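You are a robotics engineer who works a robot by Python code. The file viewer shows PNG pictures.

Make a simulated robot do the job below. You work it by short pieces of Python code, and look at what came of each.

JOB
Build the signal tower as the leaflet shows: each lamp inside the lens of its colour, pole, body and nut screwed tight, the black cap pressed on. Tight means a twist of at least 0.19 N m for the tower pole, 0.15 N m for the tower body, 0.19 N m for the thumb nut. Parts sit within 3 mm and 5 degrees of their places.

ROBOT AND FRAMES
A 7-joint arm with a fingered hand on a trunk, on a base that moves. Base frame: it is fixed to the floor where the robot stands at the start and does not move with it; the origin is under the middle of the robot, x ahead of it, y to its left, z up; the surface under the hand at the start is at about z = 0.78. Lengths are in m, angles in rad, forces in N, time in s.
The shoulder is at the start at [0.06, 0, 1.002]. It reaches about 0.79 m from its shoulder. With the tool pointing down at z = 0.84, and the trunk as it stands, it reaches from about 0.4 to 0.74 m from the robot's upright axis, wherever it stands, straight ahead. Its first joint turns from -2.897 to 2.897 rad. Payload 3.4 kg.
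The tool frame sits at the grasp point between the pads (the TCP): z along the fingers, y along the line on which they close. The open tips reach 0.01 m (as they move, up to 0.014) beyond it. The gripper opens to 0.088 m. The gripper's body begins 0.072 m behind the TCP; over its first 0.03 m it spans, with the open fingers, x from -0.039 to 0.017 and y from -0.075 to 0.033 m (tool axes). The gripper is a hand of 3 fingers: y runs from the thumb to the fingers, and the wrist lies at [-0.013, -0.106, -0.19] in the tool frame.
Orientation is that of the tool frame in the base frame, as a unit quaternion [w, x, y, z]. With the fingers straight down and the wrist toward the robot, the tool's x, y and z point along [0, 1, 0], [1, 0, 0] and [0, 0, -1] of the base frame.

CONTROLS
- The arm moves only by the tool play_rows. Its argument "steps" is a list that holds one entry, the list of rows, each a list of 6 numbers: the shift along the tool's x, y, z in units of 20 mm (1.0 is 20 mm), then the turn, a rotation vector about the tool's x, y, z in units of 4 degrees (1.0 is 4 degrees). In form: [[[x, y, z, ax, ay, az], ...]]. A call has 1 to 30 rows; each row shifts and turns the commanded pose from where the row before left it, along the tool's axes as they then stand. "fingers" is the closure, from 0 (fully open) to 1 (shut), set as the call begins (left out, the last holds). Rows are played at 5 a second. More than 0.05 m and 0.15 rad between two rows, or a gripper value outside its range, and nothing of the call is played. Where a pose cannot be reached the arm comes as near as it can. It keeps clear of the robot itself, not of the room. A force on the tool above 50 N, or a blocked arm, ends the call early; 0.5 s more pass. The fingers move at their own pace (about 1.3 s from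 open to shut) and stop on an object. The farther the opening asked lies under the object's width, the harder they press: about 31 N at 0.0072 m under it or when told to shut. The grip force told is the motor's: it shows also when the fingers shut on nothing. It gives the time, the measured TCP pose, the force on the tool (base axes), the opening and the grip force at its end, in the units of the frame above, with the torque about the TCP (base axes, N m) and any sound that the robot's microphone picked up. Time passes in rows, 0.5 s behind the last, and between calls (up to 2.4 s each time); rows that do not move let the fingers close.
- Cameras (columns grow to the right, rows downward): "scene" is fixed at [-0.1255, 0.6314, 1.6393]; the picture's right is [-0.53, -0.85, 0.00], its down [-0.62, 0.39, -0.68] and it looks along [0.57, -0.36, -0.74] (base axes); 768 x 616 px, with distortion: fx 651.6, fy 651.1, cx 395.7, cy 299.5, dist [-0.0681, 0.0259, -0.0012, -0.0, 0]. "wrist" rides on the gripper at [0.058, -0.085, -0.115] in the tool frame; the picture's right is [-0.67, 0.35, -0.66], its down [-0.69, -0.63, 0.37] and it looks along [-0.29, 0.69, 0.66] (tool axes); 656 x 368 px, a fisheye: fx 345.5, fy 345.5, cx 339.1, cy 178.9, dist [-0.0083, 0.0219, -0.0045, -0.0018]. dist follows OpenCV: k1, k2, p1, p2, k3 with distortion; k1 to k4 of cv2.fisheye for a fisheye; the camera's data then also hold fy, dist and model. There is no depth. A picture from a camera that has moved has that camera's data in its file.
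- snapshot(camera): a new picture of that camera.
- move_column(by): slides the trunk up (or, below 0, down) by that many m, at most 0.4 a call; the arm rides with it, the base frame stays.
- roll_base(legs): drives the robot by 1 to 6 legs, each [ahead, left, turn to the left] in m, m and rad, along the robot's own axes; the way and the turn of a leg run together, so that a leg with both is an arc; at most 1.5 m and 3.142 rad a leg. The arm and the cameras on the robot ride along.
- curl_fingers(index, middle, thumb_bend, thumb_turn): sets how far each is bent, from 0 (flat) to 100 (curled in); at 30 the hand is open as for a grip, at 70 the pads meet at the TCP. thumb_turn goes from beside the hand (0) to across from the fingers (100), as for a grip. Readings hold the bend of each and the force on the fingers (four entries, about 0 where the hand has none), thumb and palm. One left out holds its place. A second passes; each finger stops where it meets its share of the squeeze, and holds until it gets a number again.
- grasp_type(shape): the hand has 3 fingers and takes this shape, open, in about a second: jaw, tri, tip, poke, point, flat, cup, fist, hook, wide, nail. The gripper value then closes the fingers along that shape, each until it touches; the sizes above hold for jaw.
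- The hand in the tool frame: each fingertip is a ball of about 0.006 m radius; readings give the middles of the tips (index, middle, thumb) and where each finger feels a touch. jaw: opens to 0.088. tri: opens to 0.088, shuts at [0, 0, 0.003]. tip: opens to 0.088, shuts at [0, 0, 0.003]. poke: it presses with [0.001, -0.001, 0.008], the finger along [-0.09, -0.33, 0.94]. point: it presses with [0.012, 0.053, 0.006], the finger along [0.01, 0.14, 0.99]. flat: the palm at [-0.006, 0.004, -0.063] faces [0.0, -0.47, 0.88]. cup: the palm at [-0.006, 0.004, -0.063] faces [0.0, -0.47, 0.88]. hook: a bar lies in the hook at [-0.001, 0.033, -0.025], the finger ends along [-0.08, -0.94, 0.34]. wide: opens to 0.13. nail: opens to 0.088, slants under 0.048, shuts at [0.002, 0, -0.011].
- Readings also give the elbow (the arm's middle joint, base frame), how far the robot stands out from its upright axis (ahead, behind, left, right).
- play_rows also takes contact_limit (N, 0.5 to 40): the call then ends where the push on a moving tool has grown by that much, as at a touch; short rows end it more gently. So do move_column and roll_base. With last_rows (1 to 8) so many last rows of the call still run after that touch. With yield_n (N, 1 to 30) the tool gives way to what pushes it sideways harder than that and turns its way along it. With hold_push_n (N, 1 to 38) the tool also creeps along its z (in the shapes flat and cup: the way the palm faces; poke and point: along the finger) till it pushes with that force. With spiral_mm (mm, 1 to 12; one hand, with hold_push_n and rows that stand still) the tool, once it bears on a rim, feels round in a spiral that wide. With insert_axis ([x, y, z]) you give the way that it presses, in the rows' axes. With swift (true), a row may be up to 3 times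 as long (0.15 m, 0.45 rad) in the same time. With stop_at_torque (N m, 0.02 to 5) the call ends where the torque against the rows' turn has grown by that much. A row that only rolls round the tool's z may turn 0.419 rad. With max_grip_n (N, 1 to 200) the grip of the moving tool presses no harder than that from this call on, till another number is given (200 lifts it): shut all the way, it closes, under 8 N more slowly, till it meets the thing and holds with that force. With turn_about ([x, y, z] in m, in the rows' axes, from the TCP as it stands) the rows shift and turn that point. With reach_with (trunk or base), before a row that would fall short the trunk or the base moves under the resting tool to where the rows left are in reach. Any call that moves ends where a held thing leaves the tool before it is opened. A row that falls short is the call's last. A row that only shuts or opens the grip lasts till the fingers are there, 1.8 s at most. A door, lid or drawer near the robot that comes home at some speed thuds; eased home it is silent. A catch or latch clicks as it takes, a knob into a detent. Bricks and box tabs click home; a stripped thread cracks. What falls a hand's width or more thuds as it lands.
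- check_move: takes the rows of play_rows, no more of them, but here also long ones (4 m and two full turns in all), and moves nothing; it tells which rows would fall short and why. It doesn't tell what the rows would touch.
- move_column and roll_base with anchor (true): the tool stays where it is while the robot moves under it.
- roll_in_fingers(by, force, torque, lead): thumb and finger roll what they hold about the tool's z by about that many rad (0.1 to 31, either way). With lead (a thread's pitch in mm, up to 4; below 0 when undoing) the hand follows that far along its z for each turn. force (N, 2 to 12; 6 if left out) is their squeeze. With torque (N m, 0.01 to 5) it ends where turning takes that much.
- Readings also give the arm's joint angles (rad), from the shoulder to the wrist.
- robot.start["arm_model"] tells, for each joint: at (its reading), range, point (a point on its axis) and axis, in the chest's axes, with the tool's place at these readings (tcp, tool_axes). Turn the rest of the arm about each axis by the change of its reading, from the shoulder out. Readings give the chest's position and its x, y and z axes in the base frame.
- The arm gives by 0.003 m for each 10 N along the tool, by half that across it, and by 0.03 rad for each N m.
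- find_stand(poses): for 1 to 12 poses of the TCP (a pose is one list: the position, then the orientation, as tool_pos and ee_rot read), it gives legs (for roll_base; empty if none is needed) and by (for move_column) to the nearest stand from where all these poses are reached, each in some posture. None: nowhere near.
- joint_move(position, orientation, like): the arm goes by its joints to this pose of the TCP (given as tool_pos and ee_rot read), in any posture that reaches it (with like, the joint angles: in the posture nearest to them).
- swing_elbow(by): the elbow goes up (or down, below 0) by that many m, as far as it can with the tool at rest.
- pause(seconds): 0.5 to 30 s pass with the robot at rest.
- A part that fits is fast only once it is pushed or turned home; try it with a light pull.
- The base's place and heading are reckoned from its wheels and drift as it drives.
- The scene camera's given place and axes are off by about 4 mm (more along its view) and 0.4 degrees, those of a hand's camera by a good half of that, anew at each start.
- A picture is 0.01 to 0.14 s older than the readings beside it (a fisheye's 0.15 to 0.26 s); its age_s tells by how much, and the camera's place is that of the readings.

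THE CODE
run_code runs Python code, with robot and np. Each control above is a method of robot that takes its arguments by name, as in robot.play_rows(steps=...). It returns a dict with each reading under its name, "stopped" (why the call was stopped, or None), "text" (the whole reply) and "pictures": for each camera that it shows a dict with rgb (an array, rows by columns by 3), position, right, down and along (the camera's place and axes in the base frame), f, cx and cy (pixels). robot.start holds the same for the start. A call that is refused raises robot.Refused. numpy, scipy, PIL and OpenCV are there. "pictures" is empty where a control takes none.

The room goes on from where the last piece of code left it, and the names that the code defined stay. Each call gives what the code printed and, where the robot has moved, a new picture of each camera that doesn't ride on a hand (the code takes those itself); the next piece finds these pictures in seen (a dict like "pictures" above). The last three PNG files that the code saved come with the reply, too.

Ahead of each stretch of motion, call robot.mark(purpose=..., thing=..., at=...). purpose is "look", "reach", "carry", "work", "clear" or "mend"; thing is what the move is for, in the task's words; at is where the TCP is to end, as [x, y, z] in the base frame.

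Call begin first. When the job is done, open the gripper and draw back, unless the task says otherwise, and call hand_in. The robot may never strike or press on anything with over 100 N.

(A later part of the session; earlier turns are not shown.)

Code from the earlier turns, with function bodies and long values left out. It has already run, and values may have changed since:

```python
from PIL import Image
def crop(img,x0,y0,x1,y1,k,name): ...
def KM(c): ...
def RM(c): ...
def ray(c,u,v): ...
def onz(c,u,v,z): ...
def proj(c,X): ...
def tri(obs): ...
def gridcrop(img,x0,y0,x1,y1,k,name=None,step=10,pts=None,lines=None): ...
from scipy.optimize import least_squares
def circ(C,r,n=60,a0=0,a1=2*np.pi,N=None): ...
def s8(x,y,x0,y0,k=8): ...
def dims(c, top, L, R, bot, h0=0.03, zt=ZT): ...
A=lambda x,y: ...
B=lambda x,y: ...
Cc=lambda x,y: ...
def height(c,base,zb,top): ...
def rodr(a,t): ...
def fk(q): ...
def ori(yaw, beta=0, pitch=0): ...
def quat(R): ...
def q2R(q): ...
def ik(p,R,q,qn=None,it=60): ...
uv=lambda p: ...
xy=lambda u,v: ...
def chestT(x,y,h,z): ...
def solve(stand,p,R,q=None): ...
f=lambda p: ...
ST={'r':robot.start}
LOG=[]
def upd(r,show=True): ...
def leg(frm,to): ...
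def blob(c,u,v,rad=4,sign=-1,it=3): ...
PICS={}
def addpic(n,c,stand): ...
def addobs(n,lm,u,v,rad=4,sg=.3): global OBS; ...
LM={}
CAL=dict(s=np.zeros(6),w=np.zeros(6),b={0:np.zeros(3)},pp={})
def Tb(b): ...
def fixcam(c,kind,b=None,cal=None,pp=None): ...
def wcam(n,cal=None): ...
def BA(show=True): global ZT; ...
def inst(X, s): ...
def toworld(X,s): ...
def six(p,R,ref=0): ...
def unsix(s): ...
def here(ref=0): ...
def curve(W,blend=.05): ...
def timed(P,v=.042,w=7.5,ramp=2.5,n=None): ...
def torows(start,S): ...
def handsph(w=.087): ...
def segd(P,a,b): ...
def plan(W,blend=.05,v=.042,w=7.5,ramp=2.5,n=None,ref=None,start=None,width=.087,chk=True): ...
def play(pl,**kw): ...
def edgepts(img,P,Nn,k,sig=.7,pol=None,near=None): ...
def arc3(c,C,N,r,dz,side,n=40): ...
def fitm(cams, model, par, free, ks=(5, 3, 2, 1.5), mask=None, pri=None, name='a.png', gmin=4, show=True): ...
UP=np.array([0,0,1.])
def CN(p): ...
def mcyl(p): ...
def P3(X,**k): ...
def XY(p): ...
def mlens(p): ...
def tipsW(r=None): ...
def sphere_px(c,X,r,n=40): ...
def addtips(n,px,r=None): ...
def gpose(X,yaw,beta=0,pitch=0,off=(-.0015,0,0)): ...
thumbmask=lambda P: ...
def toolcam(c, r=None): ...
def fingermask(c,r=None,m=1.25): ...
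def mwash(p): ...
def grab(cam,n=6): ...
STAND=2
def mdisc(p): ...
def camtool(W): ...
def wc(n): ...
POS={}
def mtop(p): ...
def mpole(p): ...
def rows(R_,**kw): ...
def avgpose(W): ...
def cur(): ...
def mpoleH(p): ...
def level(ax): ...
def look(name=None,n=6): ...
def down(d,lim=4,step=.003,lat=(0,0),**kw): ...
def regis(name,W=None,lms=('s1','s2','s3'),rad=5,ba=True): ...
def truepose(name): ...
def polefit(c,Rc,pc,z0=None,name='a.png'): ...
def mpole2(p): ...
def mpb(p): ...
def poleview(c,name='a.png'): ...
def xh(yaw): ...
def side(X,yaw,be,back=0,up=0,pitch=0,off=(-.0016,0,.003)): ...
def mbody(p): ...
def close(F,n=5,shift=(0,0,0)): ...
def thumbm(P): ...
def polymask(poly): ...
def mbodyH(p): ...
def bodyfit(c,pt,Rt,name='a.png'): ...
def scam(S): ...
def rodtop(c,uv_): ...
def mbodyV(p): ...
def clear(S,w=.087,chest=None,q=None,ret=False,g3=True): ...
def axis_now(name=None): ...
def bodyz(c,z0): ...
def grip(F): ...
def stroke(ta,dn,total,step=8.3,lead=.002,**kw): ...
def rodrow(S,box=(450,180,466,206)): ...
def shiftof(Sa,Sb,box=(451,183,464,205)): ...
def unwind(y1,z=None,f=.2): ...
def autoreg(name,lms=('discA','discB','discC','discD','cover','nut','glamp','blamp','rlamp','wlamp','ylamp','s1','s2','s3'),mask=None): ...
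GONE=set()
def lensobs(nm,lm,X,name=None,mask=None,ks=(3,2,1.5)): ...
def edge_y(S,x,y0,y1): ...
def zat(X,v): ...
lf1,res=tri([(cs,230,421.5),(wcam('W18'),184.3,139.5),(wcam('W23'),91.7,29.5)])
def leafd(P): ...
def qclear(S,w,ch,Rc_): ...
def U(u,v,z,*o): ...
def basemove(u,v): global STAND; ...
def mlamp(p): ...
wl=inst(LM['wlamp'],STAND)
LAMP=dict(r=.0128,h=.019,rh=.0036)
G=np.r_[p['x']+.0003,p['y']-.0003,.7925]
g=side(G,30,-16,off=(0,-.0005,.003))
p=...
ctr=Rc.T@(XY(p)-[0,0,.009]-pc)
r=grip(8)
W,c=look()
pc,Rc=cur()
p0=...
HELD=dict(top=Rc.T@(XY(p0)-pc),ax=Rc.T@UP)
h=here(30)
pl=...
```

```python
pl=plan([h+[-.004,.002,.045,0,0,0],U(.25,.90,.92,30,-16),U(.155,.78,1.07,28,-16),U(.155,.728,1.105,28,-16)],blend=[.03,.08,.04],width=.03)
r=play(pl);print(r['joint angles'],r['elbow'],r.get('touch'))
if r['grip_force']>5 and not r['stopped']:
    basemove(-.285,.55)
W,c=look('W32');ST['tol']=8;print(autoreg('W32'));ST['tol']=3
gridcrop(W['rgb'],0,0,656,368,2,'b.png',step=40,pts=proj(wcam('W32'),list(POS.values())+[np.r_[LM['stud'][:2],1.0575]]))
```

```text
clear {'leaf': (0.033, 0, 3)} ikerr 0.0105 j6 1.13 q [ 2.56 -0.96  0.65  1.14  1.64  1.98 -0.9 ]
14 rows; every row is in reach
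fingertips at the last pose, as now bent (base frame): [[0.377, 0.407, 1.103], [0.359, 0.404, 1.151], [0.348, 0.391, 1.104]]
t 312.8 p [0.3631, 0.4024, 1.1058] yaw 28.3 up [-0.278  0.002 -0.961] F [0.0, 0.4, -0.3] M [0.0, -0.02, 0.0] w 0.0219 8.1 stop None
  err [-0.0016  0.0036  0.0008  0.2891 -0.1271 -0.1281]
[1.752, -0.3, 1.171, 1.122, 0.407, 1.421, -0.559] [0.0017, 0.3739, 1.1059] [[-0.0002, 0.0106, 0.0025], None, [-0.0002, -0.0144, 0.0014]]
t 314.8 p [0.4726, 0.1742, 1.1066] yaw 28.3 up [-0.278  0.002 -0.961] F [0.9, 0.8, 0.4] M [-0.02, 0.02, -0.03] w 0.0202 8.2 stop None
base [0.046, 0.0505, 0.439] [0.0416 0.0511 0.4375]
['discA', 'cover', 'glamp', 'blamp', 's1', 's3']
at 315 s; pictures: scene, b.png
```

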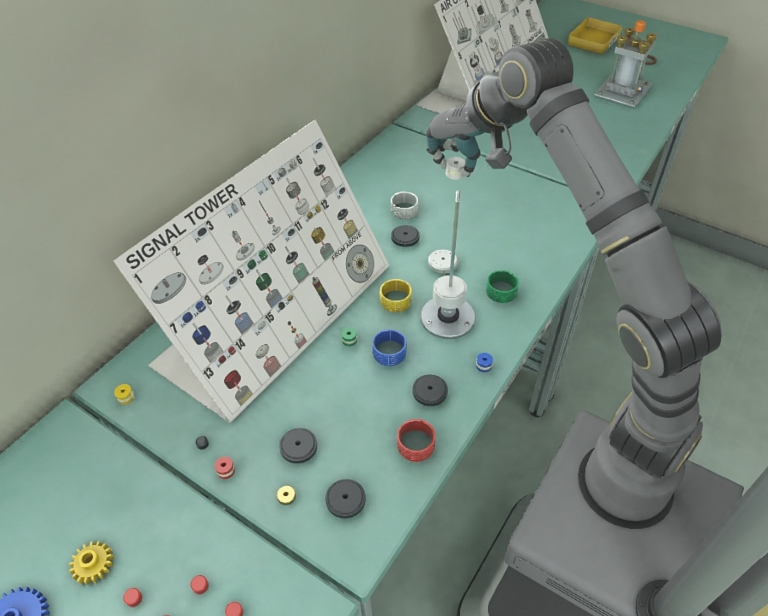

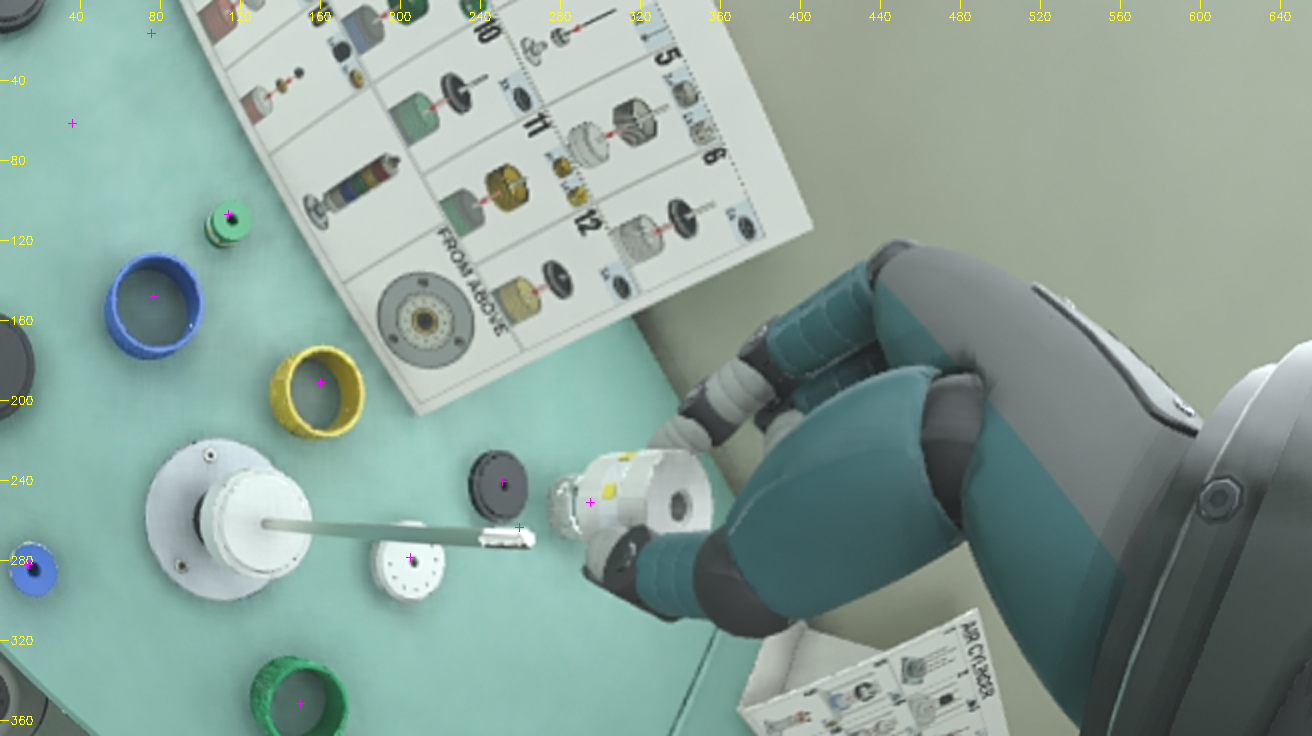

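```python
GONE|={'wlamp'}
import inspect
def fitm(cams,model,par,free,ks=(5,3,2,1.5),mask=None,pri=None,name='a.png',gmin=4,show=True,extra=None):
    if isinstance(cams,dict):cams=[cams]
    par=dict(par);imgs=[c['rgb'].astype(float) for c in cams];masks=mask if isinstance(mask,list) else [mask]*len(cams);p0=dict(par)
    def geo(p,c):
        Ps=[];Ns=[];pol=[]
        for a in model(p):
            if isinstance(a[0],str):
                _,A_,B_,r,sg=a[:5];X=np.linspace(A_,B_,20);ax=(B_-A_)/np.linalg.norm(B_-A_);n=np.cross(ax,c['position']-A_);n/=np.linalg.norm(n);m=np.cross(n,ax);D=abs((c['position']-A_)@m);X=X+sg*r*n*np.sqrt(1-(r/D)**2)+m*r*r/D;T=np.tile(-sg*ax,(20,1))
            else:X,T=arc3(c,np.array(a[0],float),np.array(a[1],float),*a[2:5])
            P=proj(c,X);t=proj(c,X+T*1e-4)-P;t/=np.linalg.norm(t,axis=1)[:,None];Ps.append(P);Ns.append(np.c_[-t[:,1],t[:,0]]);pol.append(a[5] if len(a)>5 else None)
        return Ps,Ns,pol
    for k in ks:
        E=[]
        for c,im,mk in zip(cams,imgs,masks):
            Ps,Ns,pol=geo(par,c);eg=[edgepts(im,P,Nn,k,pol=pl_) for P,Nn,pl_ in zip(Ps,Ns,pol)]
            e=np.vstack([a for a,b in eg]);g=np.concatenate([b for a,b in eg]);P=np.vstack(Ps)
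            ok=(g>gmin)&(P[:,0]>2)&(P[:,1]>2)&(P[:,0]<im.shape[1]-3)&(P[:,1]<im.shape[0]-3)
            if mk is not None:ok&=~mk(P)
            E.append((e,ok,np.vstack(Ns)))
        sc_=max(1,k/2)
        def f(x):
            p=dict(par);p.update(zip(free,x));r=[]
            for c,(e,ok,Nn) in zip(cams,E):
                d=(((np.vstack(geo(p,c)[0])-e)*Nn).sum(1))[ok]/.3;r.append(np.sign(d)*sc_*np.sqrt(np.log1p((d/sc_)**2))*.4)
            if pri:r.append([(p[a]-p0[a])/b for a,b in pri.items()])
            if extra:r.append(extra(p))
            return np.concatenate(r)
        s=least_squares(f,[par[a] for a in free],x_scale=.001);par.update(zip(free,s.x))
    if show:
        sd=np.sqrt(np.diag(np.linalg.pinv(s.jac.T@s.jac)))
        print(' '.join('%s=%.4f(%.4f)'%(a,par[a],b) for a,b in zip(free,sd)),'res px %.2f'%(np.median(np.abs(s.fun))*.75),'n',len(s.fun))
    if name:
        ims=[]
        for c,(e,ok,Nn) in zip(cams,E):
            P=np.vstack(geo(par,c)[0]);Hh,Ww=c['rgb'].shape[:2];lo=np.maximum(P.min(0)-14,0).astype(int);hi=np.minimum(P.max(0)+14,[Ww,Hh]).astype(int);kk=max(2,min(14,int(760/max(hi-lo))))
            ims.append(gridcrop(c['rgb'],lo[0],lo[1],hi[0],hi[1],kk,None,step=20,lines=[P[ok]]))
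        h=max(i.shape[0] for i in ims);Image.fromarray(np.hstack([np.pad(i,((0,h-i.shape[0]),(0,4),(0,0))) for i in ims])).save(name)
    return par
BA(False);c=wc('W32');pt,Rt=truepose('W32');stud=inst(LM['stud'],STAND);print(CAL['b'],stud)
def pinchmid(n=3):
    T=[l['touch'] for l in LOG[-n:] if l.get('touch') and l['touch'][0] and l['touch'][2] and l['grip_force']>3]
    return np.mean([(np.array(t[0])+t[2])/2 for t in T],0)
def handmask(c,r=None,m=1.0):
    # thumb only: the fingers lie behind a held part
    r=r or c['r'];cT=toolcam(c);T=np.array(r['fingertips']);segs=[]
    K=np.array([0,min(-.03,T[2][1]*.55-.019),-.028])
    for X,B_,rad in((T[2],T[2]+(K-T[2])*.3,.0075),(T[2]+(K-T[2])*.3,K,.0095),(K,np.array([-.002,-.035,-.07]),.015)):
        for t in np.linspace(0,1,8):
            Y=X+(B_-X)*t;segs.append((proj(cT,Y)[0],m*rad/np.linalg.norm(Y-cT['position'])*345.5))
    return lambda P:np.any([np.linalg.norm(P-a,axis=1)<b for a,b in segs],0)
def mlampH(p):
    C,N=CN(p);N=N/np.linalg.norm(N);return [(C,N,p['r']-.0002,0,'far'),(C,N,p['r']-.0004,0,(-70,70)),(C,N,p['r'],-p['h'],(-80,80)),(C,N,p['rh'],0,'all')]+[('line',C-N*.001,C-N*.018,p['r'],s) for s in(1,-1)]
def heldfit(c,pt,Rt,model,dims,ks=(6,4,3,2,1.5),name='a.png',nsig=.15,mask=None,free=(),mid=None,cams=None):
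    Nw=Rt@HELD['ax'];M=pt+Rt@(pinchmid() if mid is None else mid)
    def ex(p):
        C,N=CN(p);N=N/np.linalg.norm(N);d=M-C;return (d-(d@N)*N)/.0005
    p=fitm(c,model,P3(pt+Rt@HELD['top'],nx=Nw[0]/Nw[2],ny=Nw[1]/Nw[2],**dims),['x','y','z','nx','ny']+list(free),ks=ks,mask=mask or handmask(c),name=name,gmin=1.5,pri=dict(nx=nsig,ny=nsig),extra=ex)
    C,N=CN(p);N=N/np.linalg.norm(N);HELD.update(top=Rt.T@(C-pt),ax=Rt.T@N,h=dims['h']);HELD['bot']=HELD['top']-HELD['ax']*dims['h']
    print('top',HELD['top'],'bot',HELD['bot'],'level',np.round(level(HELD['ax']),1),'mid',Rt.T@(M-pt),'bottom world',C-N*dims['h']);return p
HELD['top']=HELD['top']+[0,.002,.002]
p=heldfit(c,pt,Rt,mlampH,LAMP)
print(rodtop(c,(265,270.3)))
gridcrop(W['rgb'],220,200,380,320,8,'b.png',step=10,pts=proj(c,[np.r_[stud[:2],1.0575]]))
```

```text
{0: array([0., 0., 0.]), 1: array([ 0.0002, -0.0019, -0.0018]), 2: array([ 0.0011, -0.0035,  0.0003]), 3: array([ 0.0028, -0.0065, -0.0012]), 4: array([ 0.0012, -0.0028,  0.0019])} [0.4728 0.1615 0.8065]
x=0.4707(0.0004) y=0.1701(0.0001) z=1.1127(0.0003) nx=0.0016(0.0111) ny=-0.0301(0.0093) res px 0.23 n 107
top [-0.0038 -0.0031 -0.0056] bot [ 0.0019 -0.0029  0.0125] level [-17.7   0.6] mid [ 0.0001 -0.0016  0.0026] bottom world [0.4707 0.1707 1.0938]
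(np.float64(1.0591099924797154), array([ 0.0352, -1.6967]))
at 315 s; pictures: a.png, b.png
```

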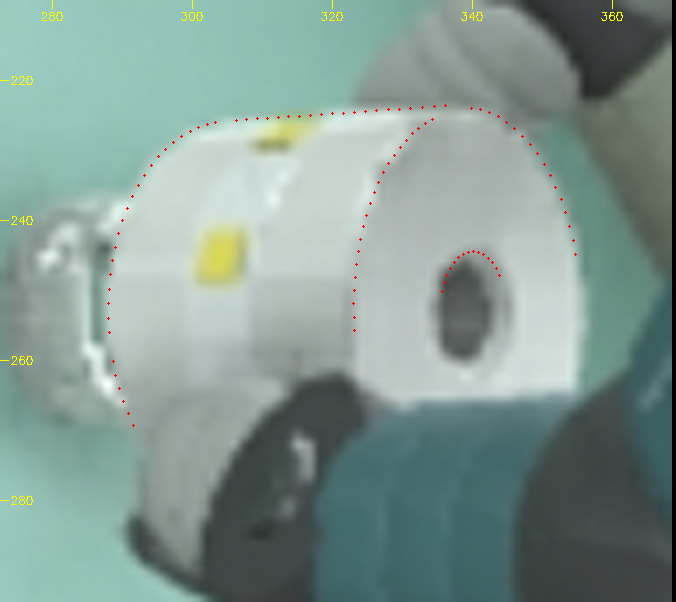

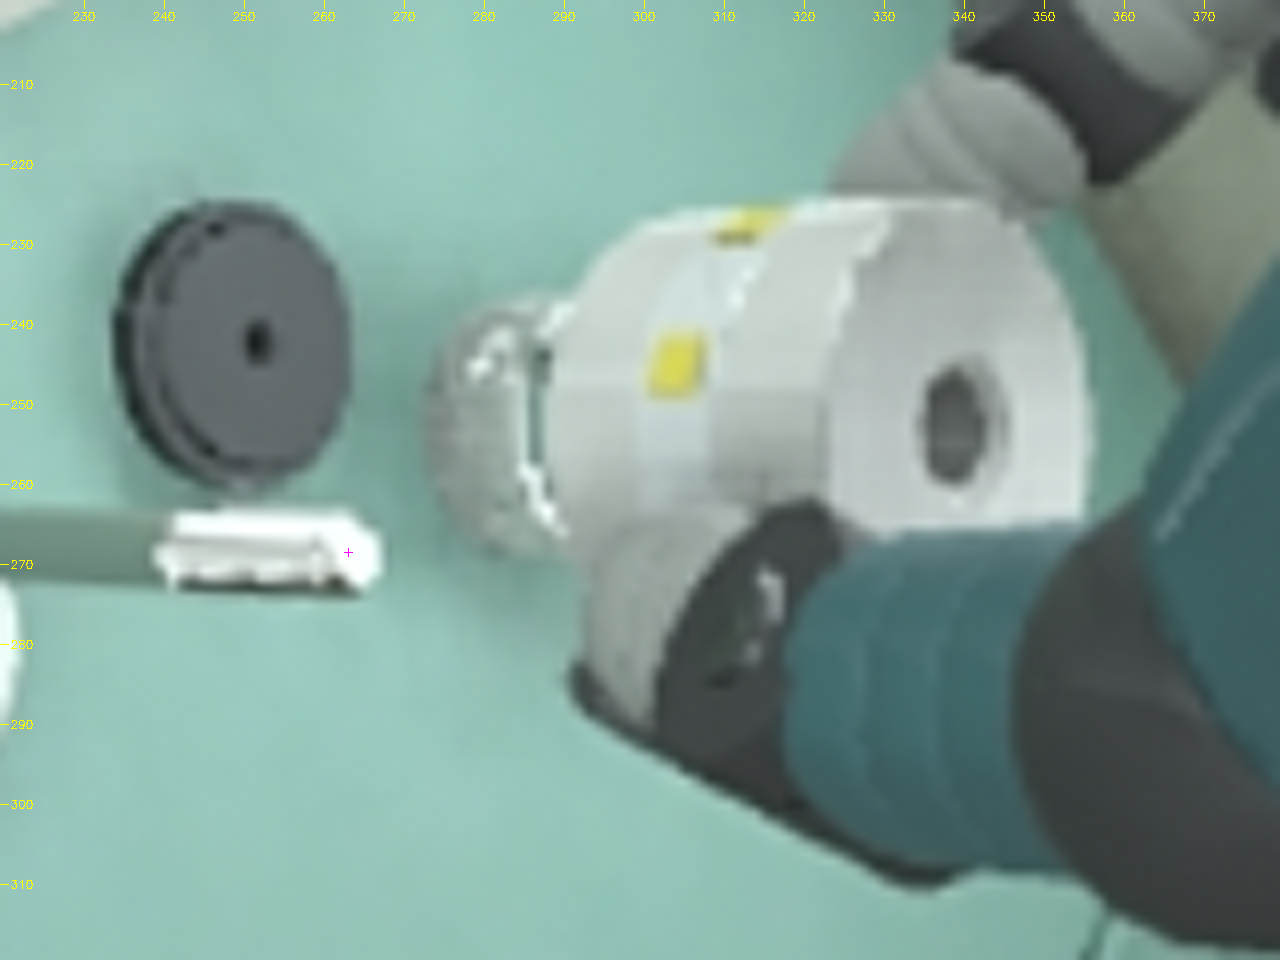

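```python
def heldfit(c,pt,Rt,model,dims,ks=(6,4,3,2,1.5),name='a.png',nsig=.15,mask=None,free={},mid=None,msig=.0003):
    Nw=Rt@HELD['ax'];M=pt+Rt@(pinchmid() if mid is None else mid)
    def ex(p):
        C,N=CN(p);N=N/np.linalg.norm(N);d=M-C;return (d-(d@N)*N)/msig
    p=fitm(c,model,P3(pt+Rt@HELD['top'],nx=Nw[0]/Nw[2],ny=Nw[1]/Nw[2],**dims),['x','y','z','nx','ny']+list(free),ks=ks,mask=mask or handmask(c),name=name,gmin=1.5,pri=dict(nx=nsig,ny=nsig,**free),extra=ex)
    C,N=CN(p);N=N/np.linalg.norm(N);HELD.update(top=Rt.T@(C-pt),ax=Rt.T@N,h=p['h']);HELD['bot']=HELD['top']-HELD['ax']*p['h']
    print('top',HELD['top'],'bot',HELD['bot'],'level',np.round(level(HELD['ax']),1),'mid',Rt.T@(M-pt),'bottom world',C-N*p['h']);return p
ZROD=1.058
def hold_at(z,yaw,dd=0,xy_=None):
    be,pi_=level(HELD['ax']);X=inst(LM['stud'],STAND)[:2] if xy_ is None else xy_
    return gpose(np.r_[X,z],yaw,be,pi_,HELD['bot'])+dd
def sense(ba=True):
    nm='V%d'%len(PICS);W,c=look(nm);n=autoreg(nm)
    if n:BA(False)
    pt,Rt=truepose(nm);ST['nm']=nm;y=here(0)[3];dd=here(y)-six(pt,Rt,y);print(nm,n,'dd',dd);return wc(nm),pt,Rt,dd
p=heldfit(c,pt,Rt,mlampH,LAMP,free=dict(r=.0003,h=.0004),name=None)
dd=here(28)-six(pt,Rt,28)
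r=play(plan([hold_at(ZROD+.014,28,dd),hold_at(ZROD+.006,28,dd)],blend=.01,v=.012,chk=False))
c,pt,Rt,dd=sense();p=heldfit(c,pt,Rt,mlampH,LAMP,free=dict(r=.0003,h=.0004));stud=inst(LM['stud'],STAND);print(stud)
def rodfit(c,z0=.90,z1=1.03,mask=None,name=None):
    X=inst(LM['stud'],STAND);d=X[:2]-c['position'][:2];n=np.array([-d[1],d[0],0])/np.linalg.norm(d)
    m=lambda p:[('line',np.r_[X[:2],z0]+n*p['a'],np.r_[X[:2],z1]+n*p['b'],.003,s) for s in(1,-1)]
    p=fitm(c,m,dict(a=0.,b=0.),['a','b'],ks=(4,2,1.5),mask=mask,name=name,gmin=2,pri=dict(a=.002,b=.002));return n*p['b']
print(rodfit(c,name='b.png'))
```

```text
x=0.4707(0.0003) y=0.1707(0.0002) z=1.1128(0.0002) nx=-0.0251(0.0130) ny=-0.0325(0.0104) r=0.0122(0.0001) h=0.0194(0.0002) res px 0.22 n 114
top [-0.0034 -0.0028 -0.0058] bot [ 0.0023 -0.0022  0.0127] level [-17.1   2. ] mid [ 0.0001 -0.0016  0.0026] bottom world [0.4712 0.1713 1.0934]
t 316.6 p [0.4731, 0.165, 1.0762] yaw 27.8 up [-0.295 -0.038 -0.955] F [0.1, 0.4, -1.0] M [-0.01, -0.01, 0.01] w 0.0206 8.1 stop None
  err [-0.0013  0.0009 -0.0005 -0.1746 -0.0401  0.1386]
V38 ['discA', 'cover', 'glamp', 'blamp', 's1', 's3'] dd [-0.0002  0.0003 -0.0002  0.0218  0.0555  0.0046]
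x=0.4714(0.0003) y=0.1617(0.0002) z=1.0830(0.0003) nx=-0.0387(0.0152) ny=-0.0513(0.0114) r=0.0123(0.0001) h=0.0190(0.0002) res px 0.27 n 114
top [-0.0035 -0.0032 -0.0055] bot [ 0.0026 -0.0014  0.0124] level [-18.8   5.5] mid [-0.     -0.0017  0.0029] bottom world [0.4721 0.1627 1.064 ]
[0.4725 0.1622 0.8065]
a=-0.0002(0.0002) b=-0.0004(0.0002) res px 0.13 n 42
[-0.0001 -0.0004 -0.    ]
at 317 s; pictures: scene, a.png, b.png
```

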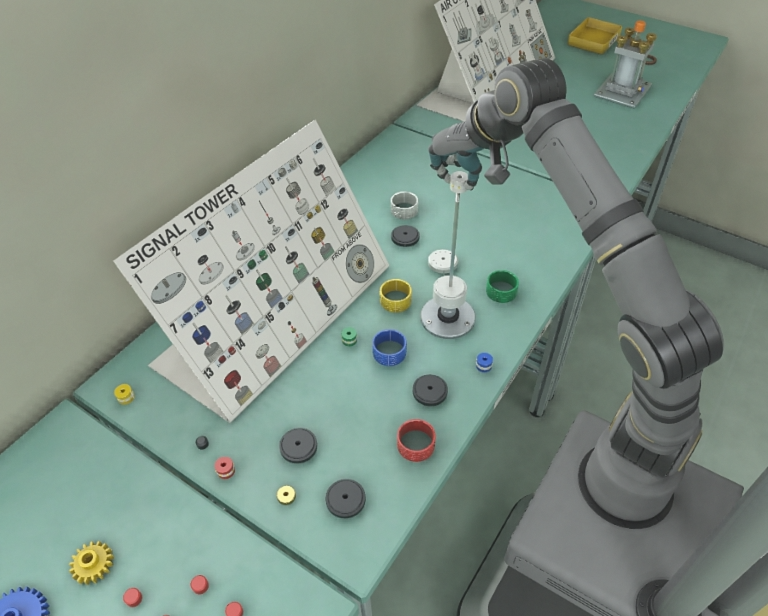

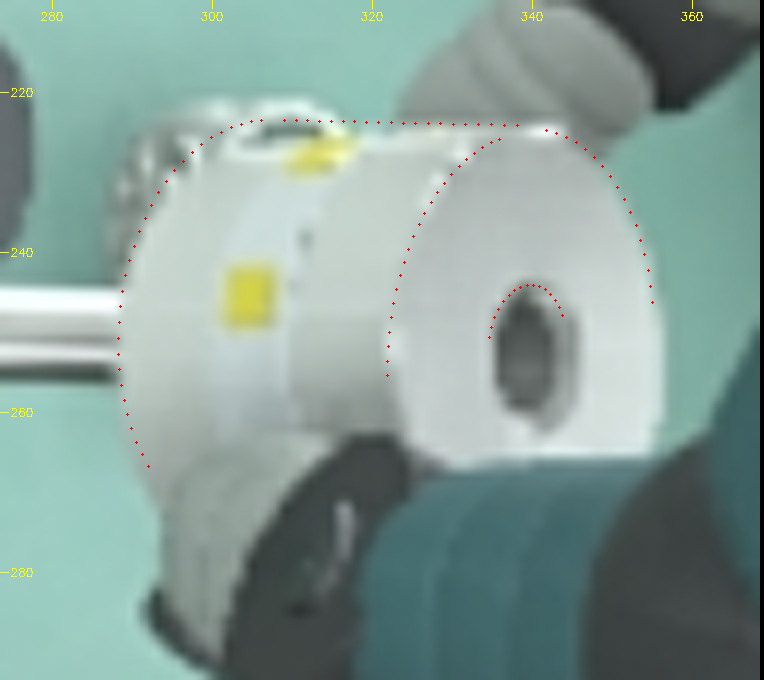

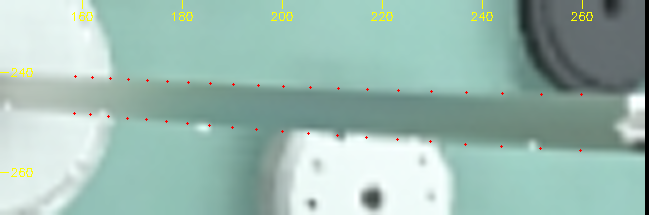

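```python
cT=toolcam(c)
def onx(c,u,v,x):
    d=ray(c,u,v);return c['position']+d*(x-c['position'][0])/d[0]
for px in((372,294),(372,308),(372,300),(310,280),(305,312)):print(px,onx(cT,*px,0.))
def handmask(c,r=None,m=1.0,show=False):
    r=r or c['r'];cT=toolcam(c);T=np.array(r['fingertips'])[2];segs=[]
    K=np.array([-.001,np.interp(T[1],[-.05,-.035,-.019],[-.0405,-.040,-.0345]),np.interp(T[1],[-.05,-.035,-.019],[-.0315,-.032,-.0295])])
    J=T+(K-T)*.2+[0,-.001,0]
    for X,B_,rad in((T,J,.0068),(J,J,.0083),(J,K,.0078),(K,K,.0095),(K+[0,.003,-.008],np.array([-.004,-.03,-.062]),.0135)):
        for t in np.linspace(0,1,8):
            Y=X+(B_-X)*t;segs.append((proj(cT,Y)[0],m*rad/np.linalg.norm(Y-cT['position'])*345.5+1))
    f=lambda P:np.any([np.linalg.norm(P-a,axis=1)<b for a,b in segs],0)
    if show:
        g=np.mgrid[250:440:2,170:360:2].reshape(2,-1).T.astype(float);return gridcrop(c['rgb'],250,170,440,360,3,None,step=20,lines=[g[f(g)]])
    return f
Image.fromarray(np.hstack([handmask(c,show=True),handmask(wc('W21'),show=True),handmask(wc('W31'),show=True)])).save('b.png')
hm=handmask(c);HELD.update(top=np.array([-.0038,-.0031,-.0056]),ax=ori(0,-17,1).T@UP)
p=heldfit(c,pt,Rt,mlampH,LAMP,mask=lambda P:hm(P)|(P[:,0]<316)&(P[:,1]<243),msig=.0006,free=dict(r=.0002))
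```

```text
(372, 294) [ 0.     -0.0327 -0.0403]
(372, 308) [-0.     -0.0382 -0.0425]
(372, 300) [ 0.     -0.0351 -0.0412]
(310, 280) [-0.     -0.0191  0.0006]
(305, 312) [ 0.     -0.0358 -0.0073]
x=0.4716(0.0005) y=0.1615(0.0002) z=1.0831(0.0004) nx=-0.0007(0.0109) ny=-0.0186(0.0148) r=0.0126(0.0001) res px 0.28 n 121
top [-0.0037 -0.0031 -0.0056] bot [ 0.0022 -0.0022  0.0125] level [-18.2   2.7] mid [-0.     -0.0017  0.0029] bottom world [0.4716 0.1619 1.0641]
at 317 s; pictures: b.png, a.png
```

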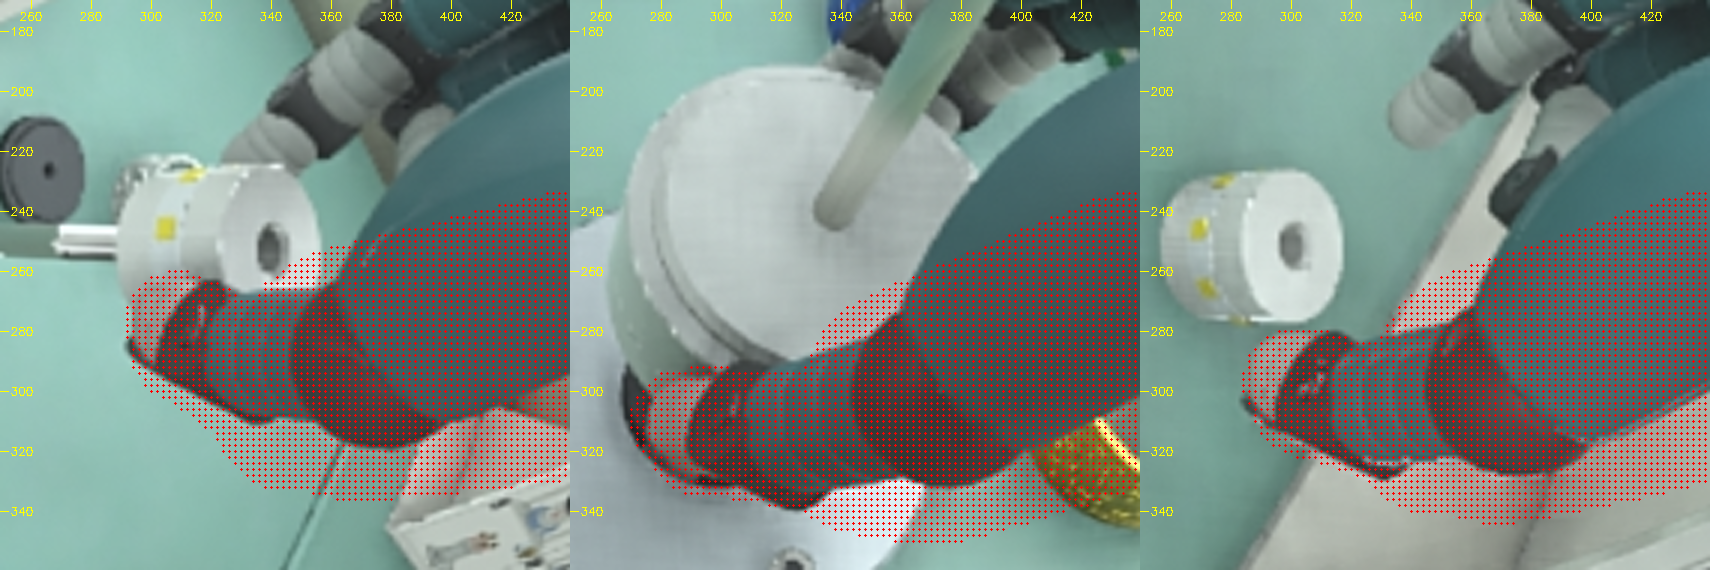

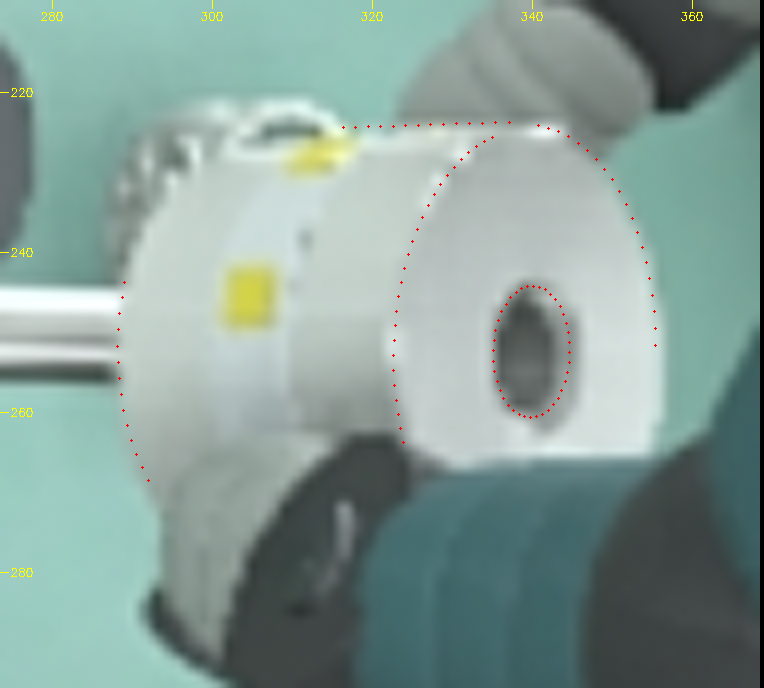

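```python
def handmask(c,r=None,m=1.0,show=False):
    r=r or c['r'];cT=toolcam(c);T=np.array(r['fingertips'])[2];segs=[]
    K=np.array([0,np.interp(T[1],[-.05,-.035,-.019],[-.0345,-.037,-.0322]),-.041])
    J=T+(K-T)*.15+[0,-.0015,0]
    for X,B_,rad in((T,J,.0066),(J,J,.0082),(J,K,.0072),(K,K,.0088),(K+[0,.005,-.006],np.array([0,-.02,-.058]),.0115)):
        for t in np.linspace(0,1,8):
            Y=X+(B_-X)*t;segs.append((proj(cT,Y)[0],m*rad/np.linalg.norm(Y-cT['position'])*345.5+1))
    big=polymask([(356,275),(366,246),(385,222),(405,203),(440,183),(470,178),(656,150),(656,368),(356,368)])
    f=lambda P:np.any([np.linalg.norm(P-a,axis=1)<b for a,b in segs],0)|big(P)
    if show:
        g=np.mgrid[250:440:2,170:360:2].reshape(2,-1).T.astype(float);return gridcrop(c['rgb'],250,170,440,360,3,None,step=20,lines=[g[f(g)]])
    return f
Image.fromarray(np.hstack([handmask(c,show=True),handmask(wc('W21'),show=True),handmask(wc('W31'),show=True)])).save('b.png')
r=down(.028,lim=2.5,step=.004,lat=(.0007,0))
W,c=look();gridcrop(W['rgb'],220,180,400,330,5,'a.png',step=20)
```

```text
t 318.1 p [0.4742, 0.1641, 1.0704] yaw 27.8 up [-0.295 -0.038 -0.955] F [-1.0, 1.3, -0.4] M [-0.01, 0.02, 0.0] w 0.0209 7.8 stop stopped in row 5: the force on the tool changed by as much as was asked; the commanded pose now lies on the row's line, as far along as the tool got
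  err [ 0.0004 -0.0008  0.022   0.0324  0.0406  0.0345]
at 318 s; pictures: scene, b.png, a.png
```

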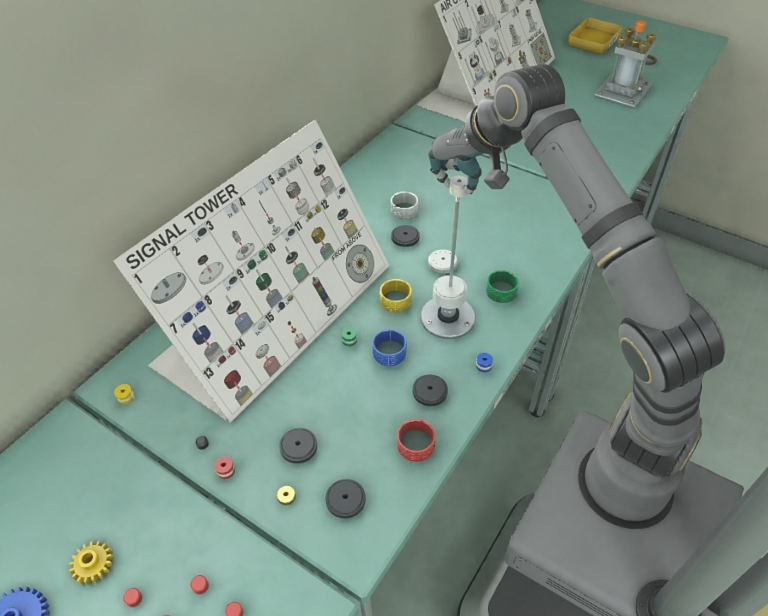

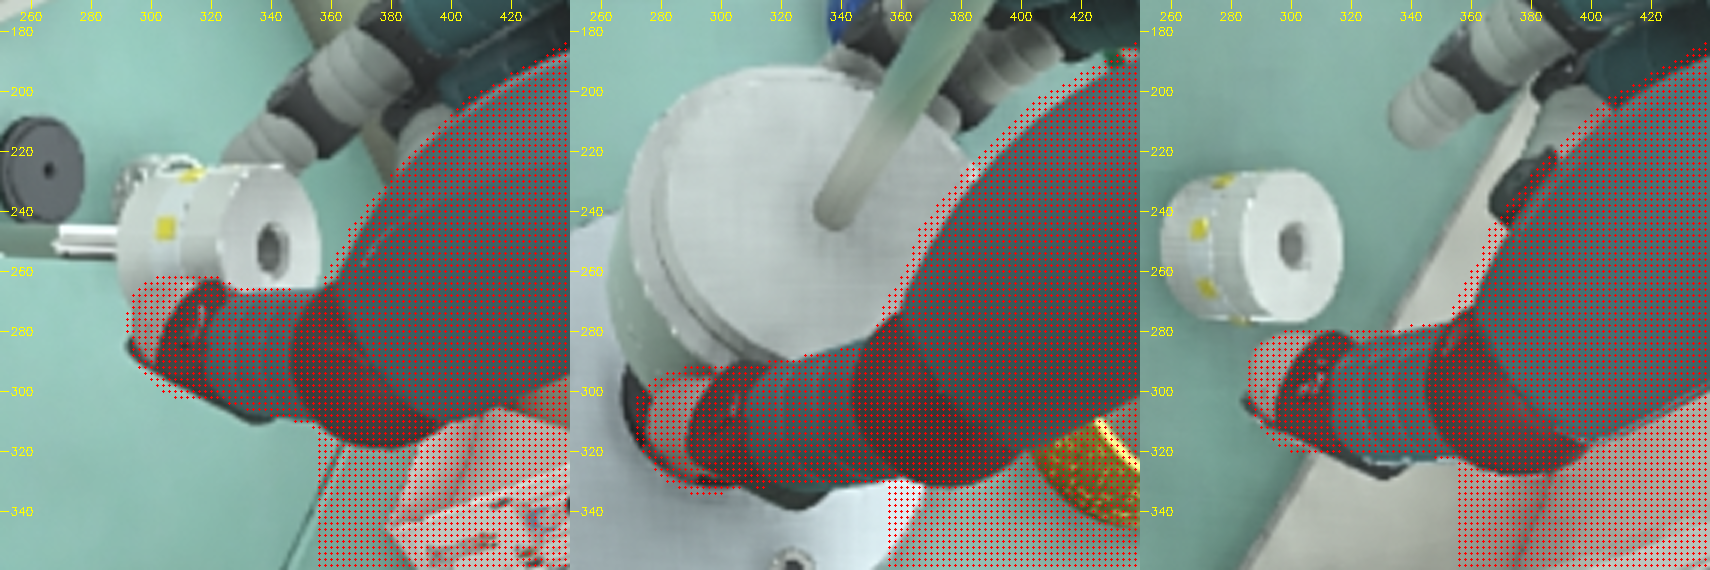

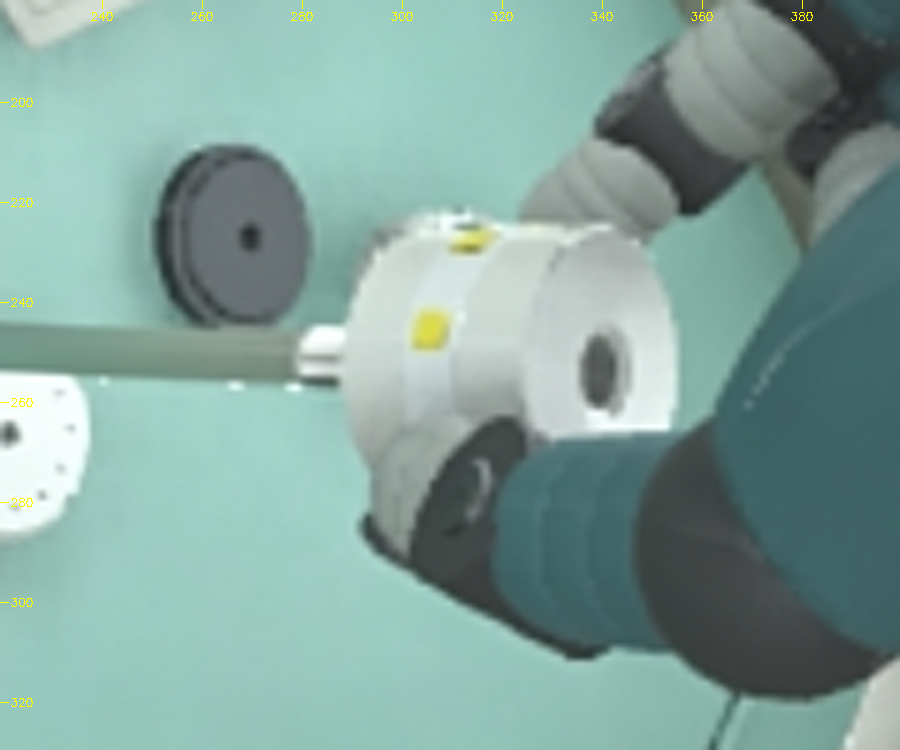

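```python
c,pt,Rt,dd=sense();hm=handmask(c);stud=inst(LM['stud'],STAND)
for ms in(.0004,.003):
    HELD['ax']=ori(0,-22,2).T@UP
    p=heldfit(c,pt,Rt,mlampH,LAMP,mask=lambda P:hm(P)|(P[:,0]<320)&(P[:,1]<236),msig=ms,free=dict(r=.0002))
print(stud,rodfit(c,.95,1.033),ST['r']['touch'],ST['r']['fingertips'])
S=grab('scene',3);sc=scam(S);C,N=CN(p);N/=np.linalg.norm(N)
gridcrop(S['rgb'],435,160,485,215,16,'b.png',step=5,lines=[proj(sc,circ(C,.0128,30,N=N)),proj(sc,circ(C-N*.019,.0128,30,N=N)),proj(sc,np.linspace(np.r_[stud[:2],1.02],np.r_[stud[:2],1.058],20))])
```

```text
V39 ['discA', 'cover', 'glamp', 'blamp', 's1', 's3'] dd [ 0.0002 -0.0002  0.0003 -0.0202 -0.0388 -0.0313]
x=0.4727(0.0004) y=0.1611(0.0002) z=1.0761(0.0003) nx=0.0291(0.0115) ny=-0.0622(0.0135) r=0.0127(0.0001) res px 0.27 n 128
top [-0.0041 -0.003  -0.0052] bot [ 0.0027 -0.0022  0.0125] level [-21.    2.4] mid [-0.     -0.0015  0.0032] bottom world [0.4722 0.1623 1.0571]
x=0.4718(0.0009) y=0.1613(0.0004) z=1.0769(0.0007) nx=0.0512(0.0104) ny=-0.0318(0.0124) r=0.0128(0.0002) res px 0.22 n 126
top [-0.0038 -0.0037 -0.0062] bot [ 0.0028 -0.0036  0.0117] level [-20.1   0.4] mid [-0.     -0.0015  0.0032] bottom world [0.4708 0.1619 1.058 ]
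a=-0.0003(0.0002) b=-0.0001(0.0002) res px 0.11 n 42
[0.4726 0.1621 0.8065] [-0.0001 -0.0001 -0.    ] [[-0.0001, 0.0109, 0.0028], None, [-0.0001, -0.0135, 0.0029]] [[0.0017, 0.0137, 0.0035], [-0.0066, -0.0015, -0.05], [0.001, -0.0179, 0.0015]]
at 318 s; pictures: a.png, b.png
```

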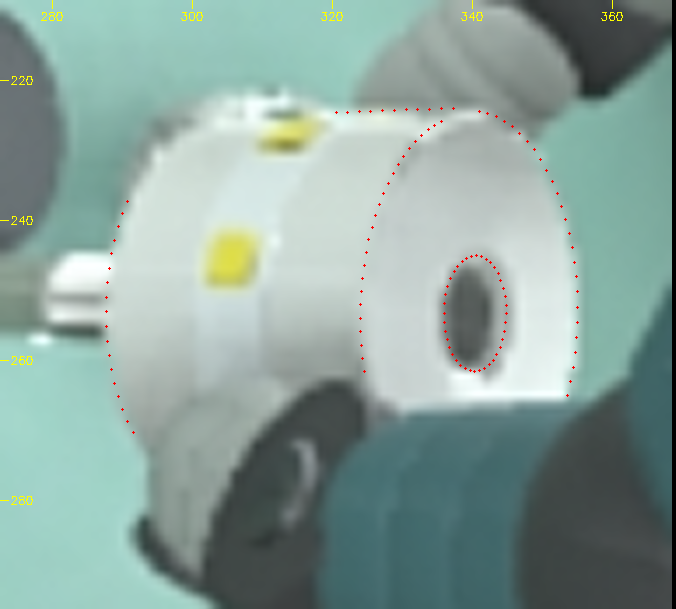

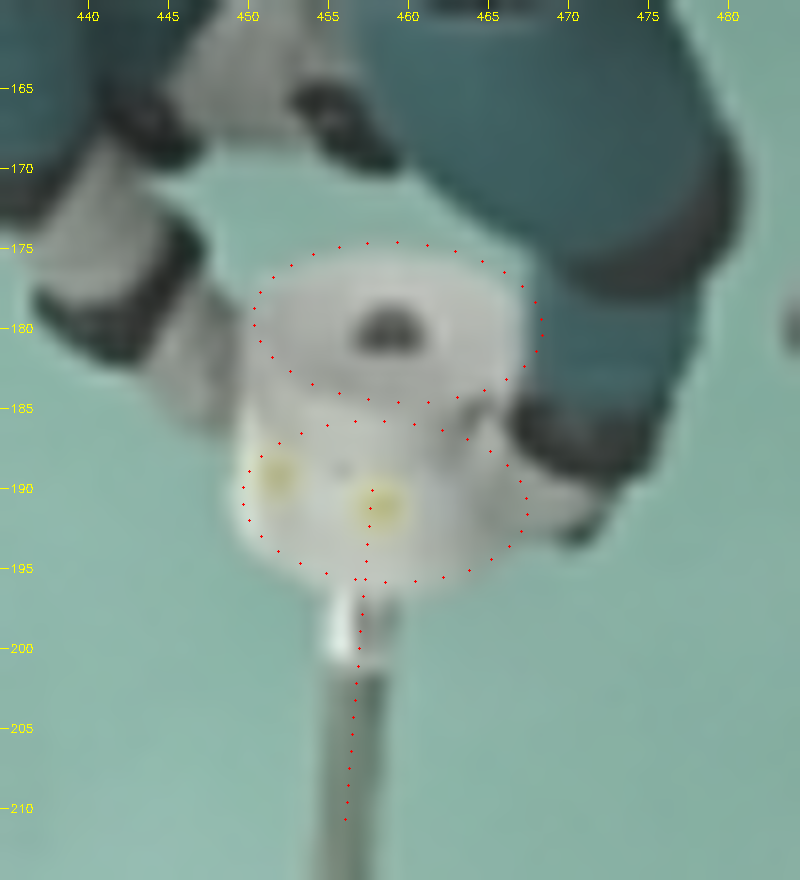

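```python
r=down(.022,lim=4.5,step=.003,lat=(-.0005,.0006))
W,c=look();gridcrop(W['rgb'],220,180,400,330,5,'a.png',step=20)
```

```text
t 320.2 p [0.4743, 0.1659, 1.0484] yaw 27.8 up [-0.295 -0.038 -0.955] F [-0.8, 0.4, 0.7] M [0.0, 0.04, 0.02] w 0.0209 8.2 stop None
  err [ 0.0006  0.0009  0.0003  0.0173 -0.0096  0.0169]
at 320 s; pictures: scene, a.png
```

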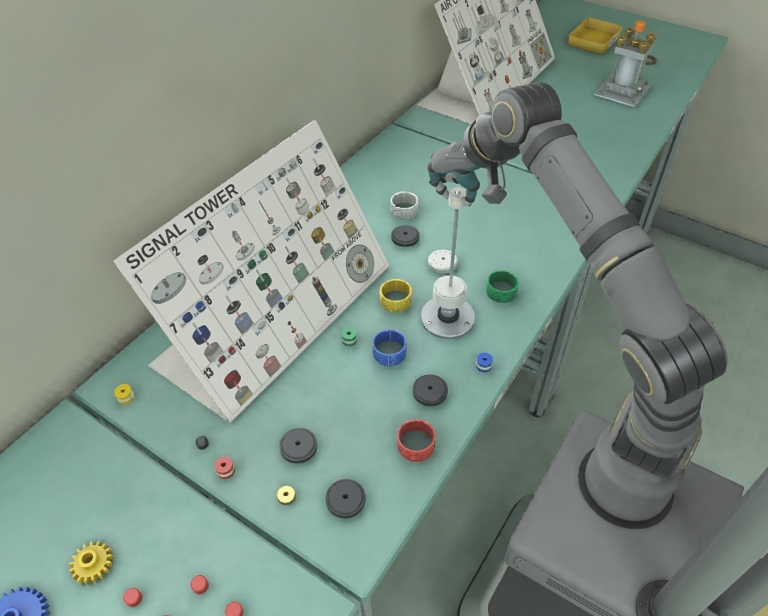

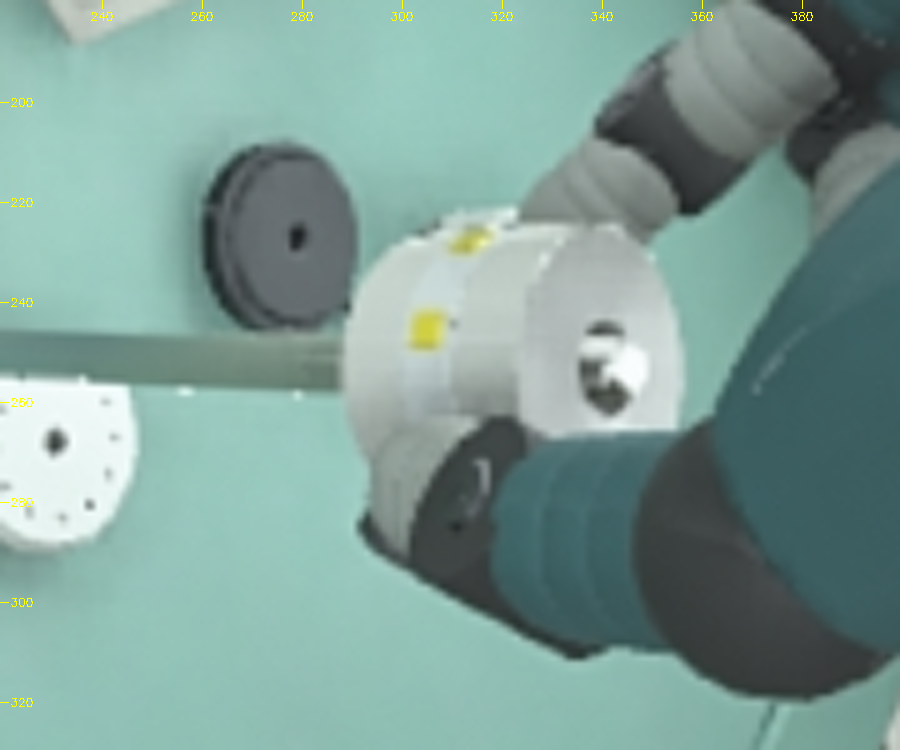

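```python
c,pt,Rt,dd=sense();stud=inst(LM['stud'],STAND)
def axpt(pt,Rt,zt=.003):
    o=Rt.T@(np.r_[inst(LM['stud'],STAND)[:2],pt[2]]-pt);u=Rt.T@UP;return o+u*(zt-o[2])/u[2]
off=axpt(pt,Rt);zp=(pt+Rt@off)[2];print(off,zp,HELD['bot'])
offm=(off+[0,-.0018,.003])/2
def onrod(z,yaw,be,pi_,off,dd=0):return gpose(np.r_[inst(LM['stud'],STAND)[:2],z],yaw,be,pi_,off)+dd
Wp=[onrod(zp-.002,28,14,1.5,offm,dd),onrod(zp-.02,28,27,1.5,offm,dd),onrod(.871+.007,28,27,1.5,offm,dd)]
pl=plan(Wp,blend=.015,v=.022,w=6,width=.026)
r=play(pl,contact_limit=None) if False else play(pl);print(r['joint angles'],r.get('touch'))
c,pt,Rt,dd=sense();gridcrop(c['rgb'],220,130,440,340,4,'a.png',step=20);print(axpt(pt,Rt))
```

```text
V40 ['discA', 'cover', 'glamp', 'blamp', 's1', 's3'] dd [ 0.0002  0.0001 -0.0002 -0.0039  0.0122 -0.0116]
[-0.0016 -0.0026  0.003 ] 1.0462111440202946 [ 0.0028 -0.0036  0.0117]
clear {'tower': (0.005, 5, 6)} ikerr 0.0000 j6 1.08 q [ 0.58 -0.01 -0.    1.9   0.81  1.08 -0.8 ]
17 rows; every row is in reach
fingertips at the last pose, as now bent (base frame): [[0.487, 0.17, 0.878], [0.489, 0.136, 0.922], [0.459, 0.155, 0.88]]
t 324.2 p [0.4751, 0.1636, 0.88] yaw 28.1 up [ 0.455 -0.025 -0.89 ] F [-2.5, 1.7, 0.2] M [-0.01, 0.01, 0.0] w 0.021 7.8 stop None
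  err [-0.0001  0.0009 -0.0008  0.1357  0.0786 -0.0668]
[1.529, -0.01, 0.946, 1.894, 0.817, 1.086, -0.805] [[-0.0004, 0.0112, 0.004], None, [-0.0004, -0.0138, 0.0022]]
V41 ['discC', 'discD', 'nut', 'glamp', 'rlamp'] dd [ 0.0003 -0.0001  0.     -0.0472 -0.0092 -0.0276]
[-0.002  -0.0021  0.003 ]
at 324 s; pictures: scene, a.png
```

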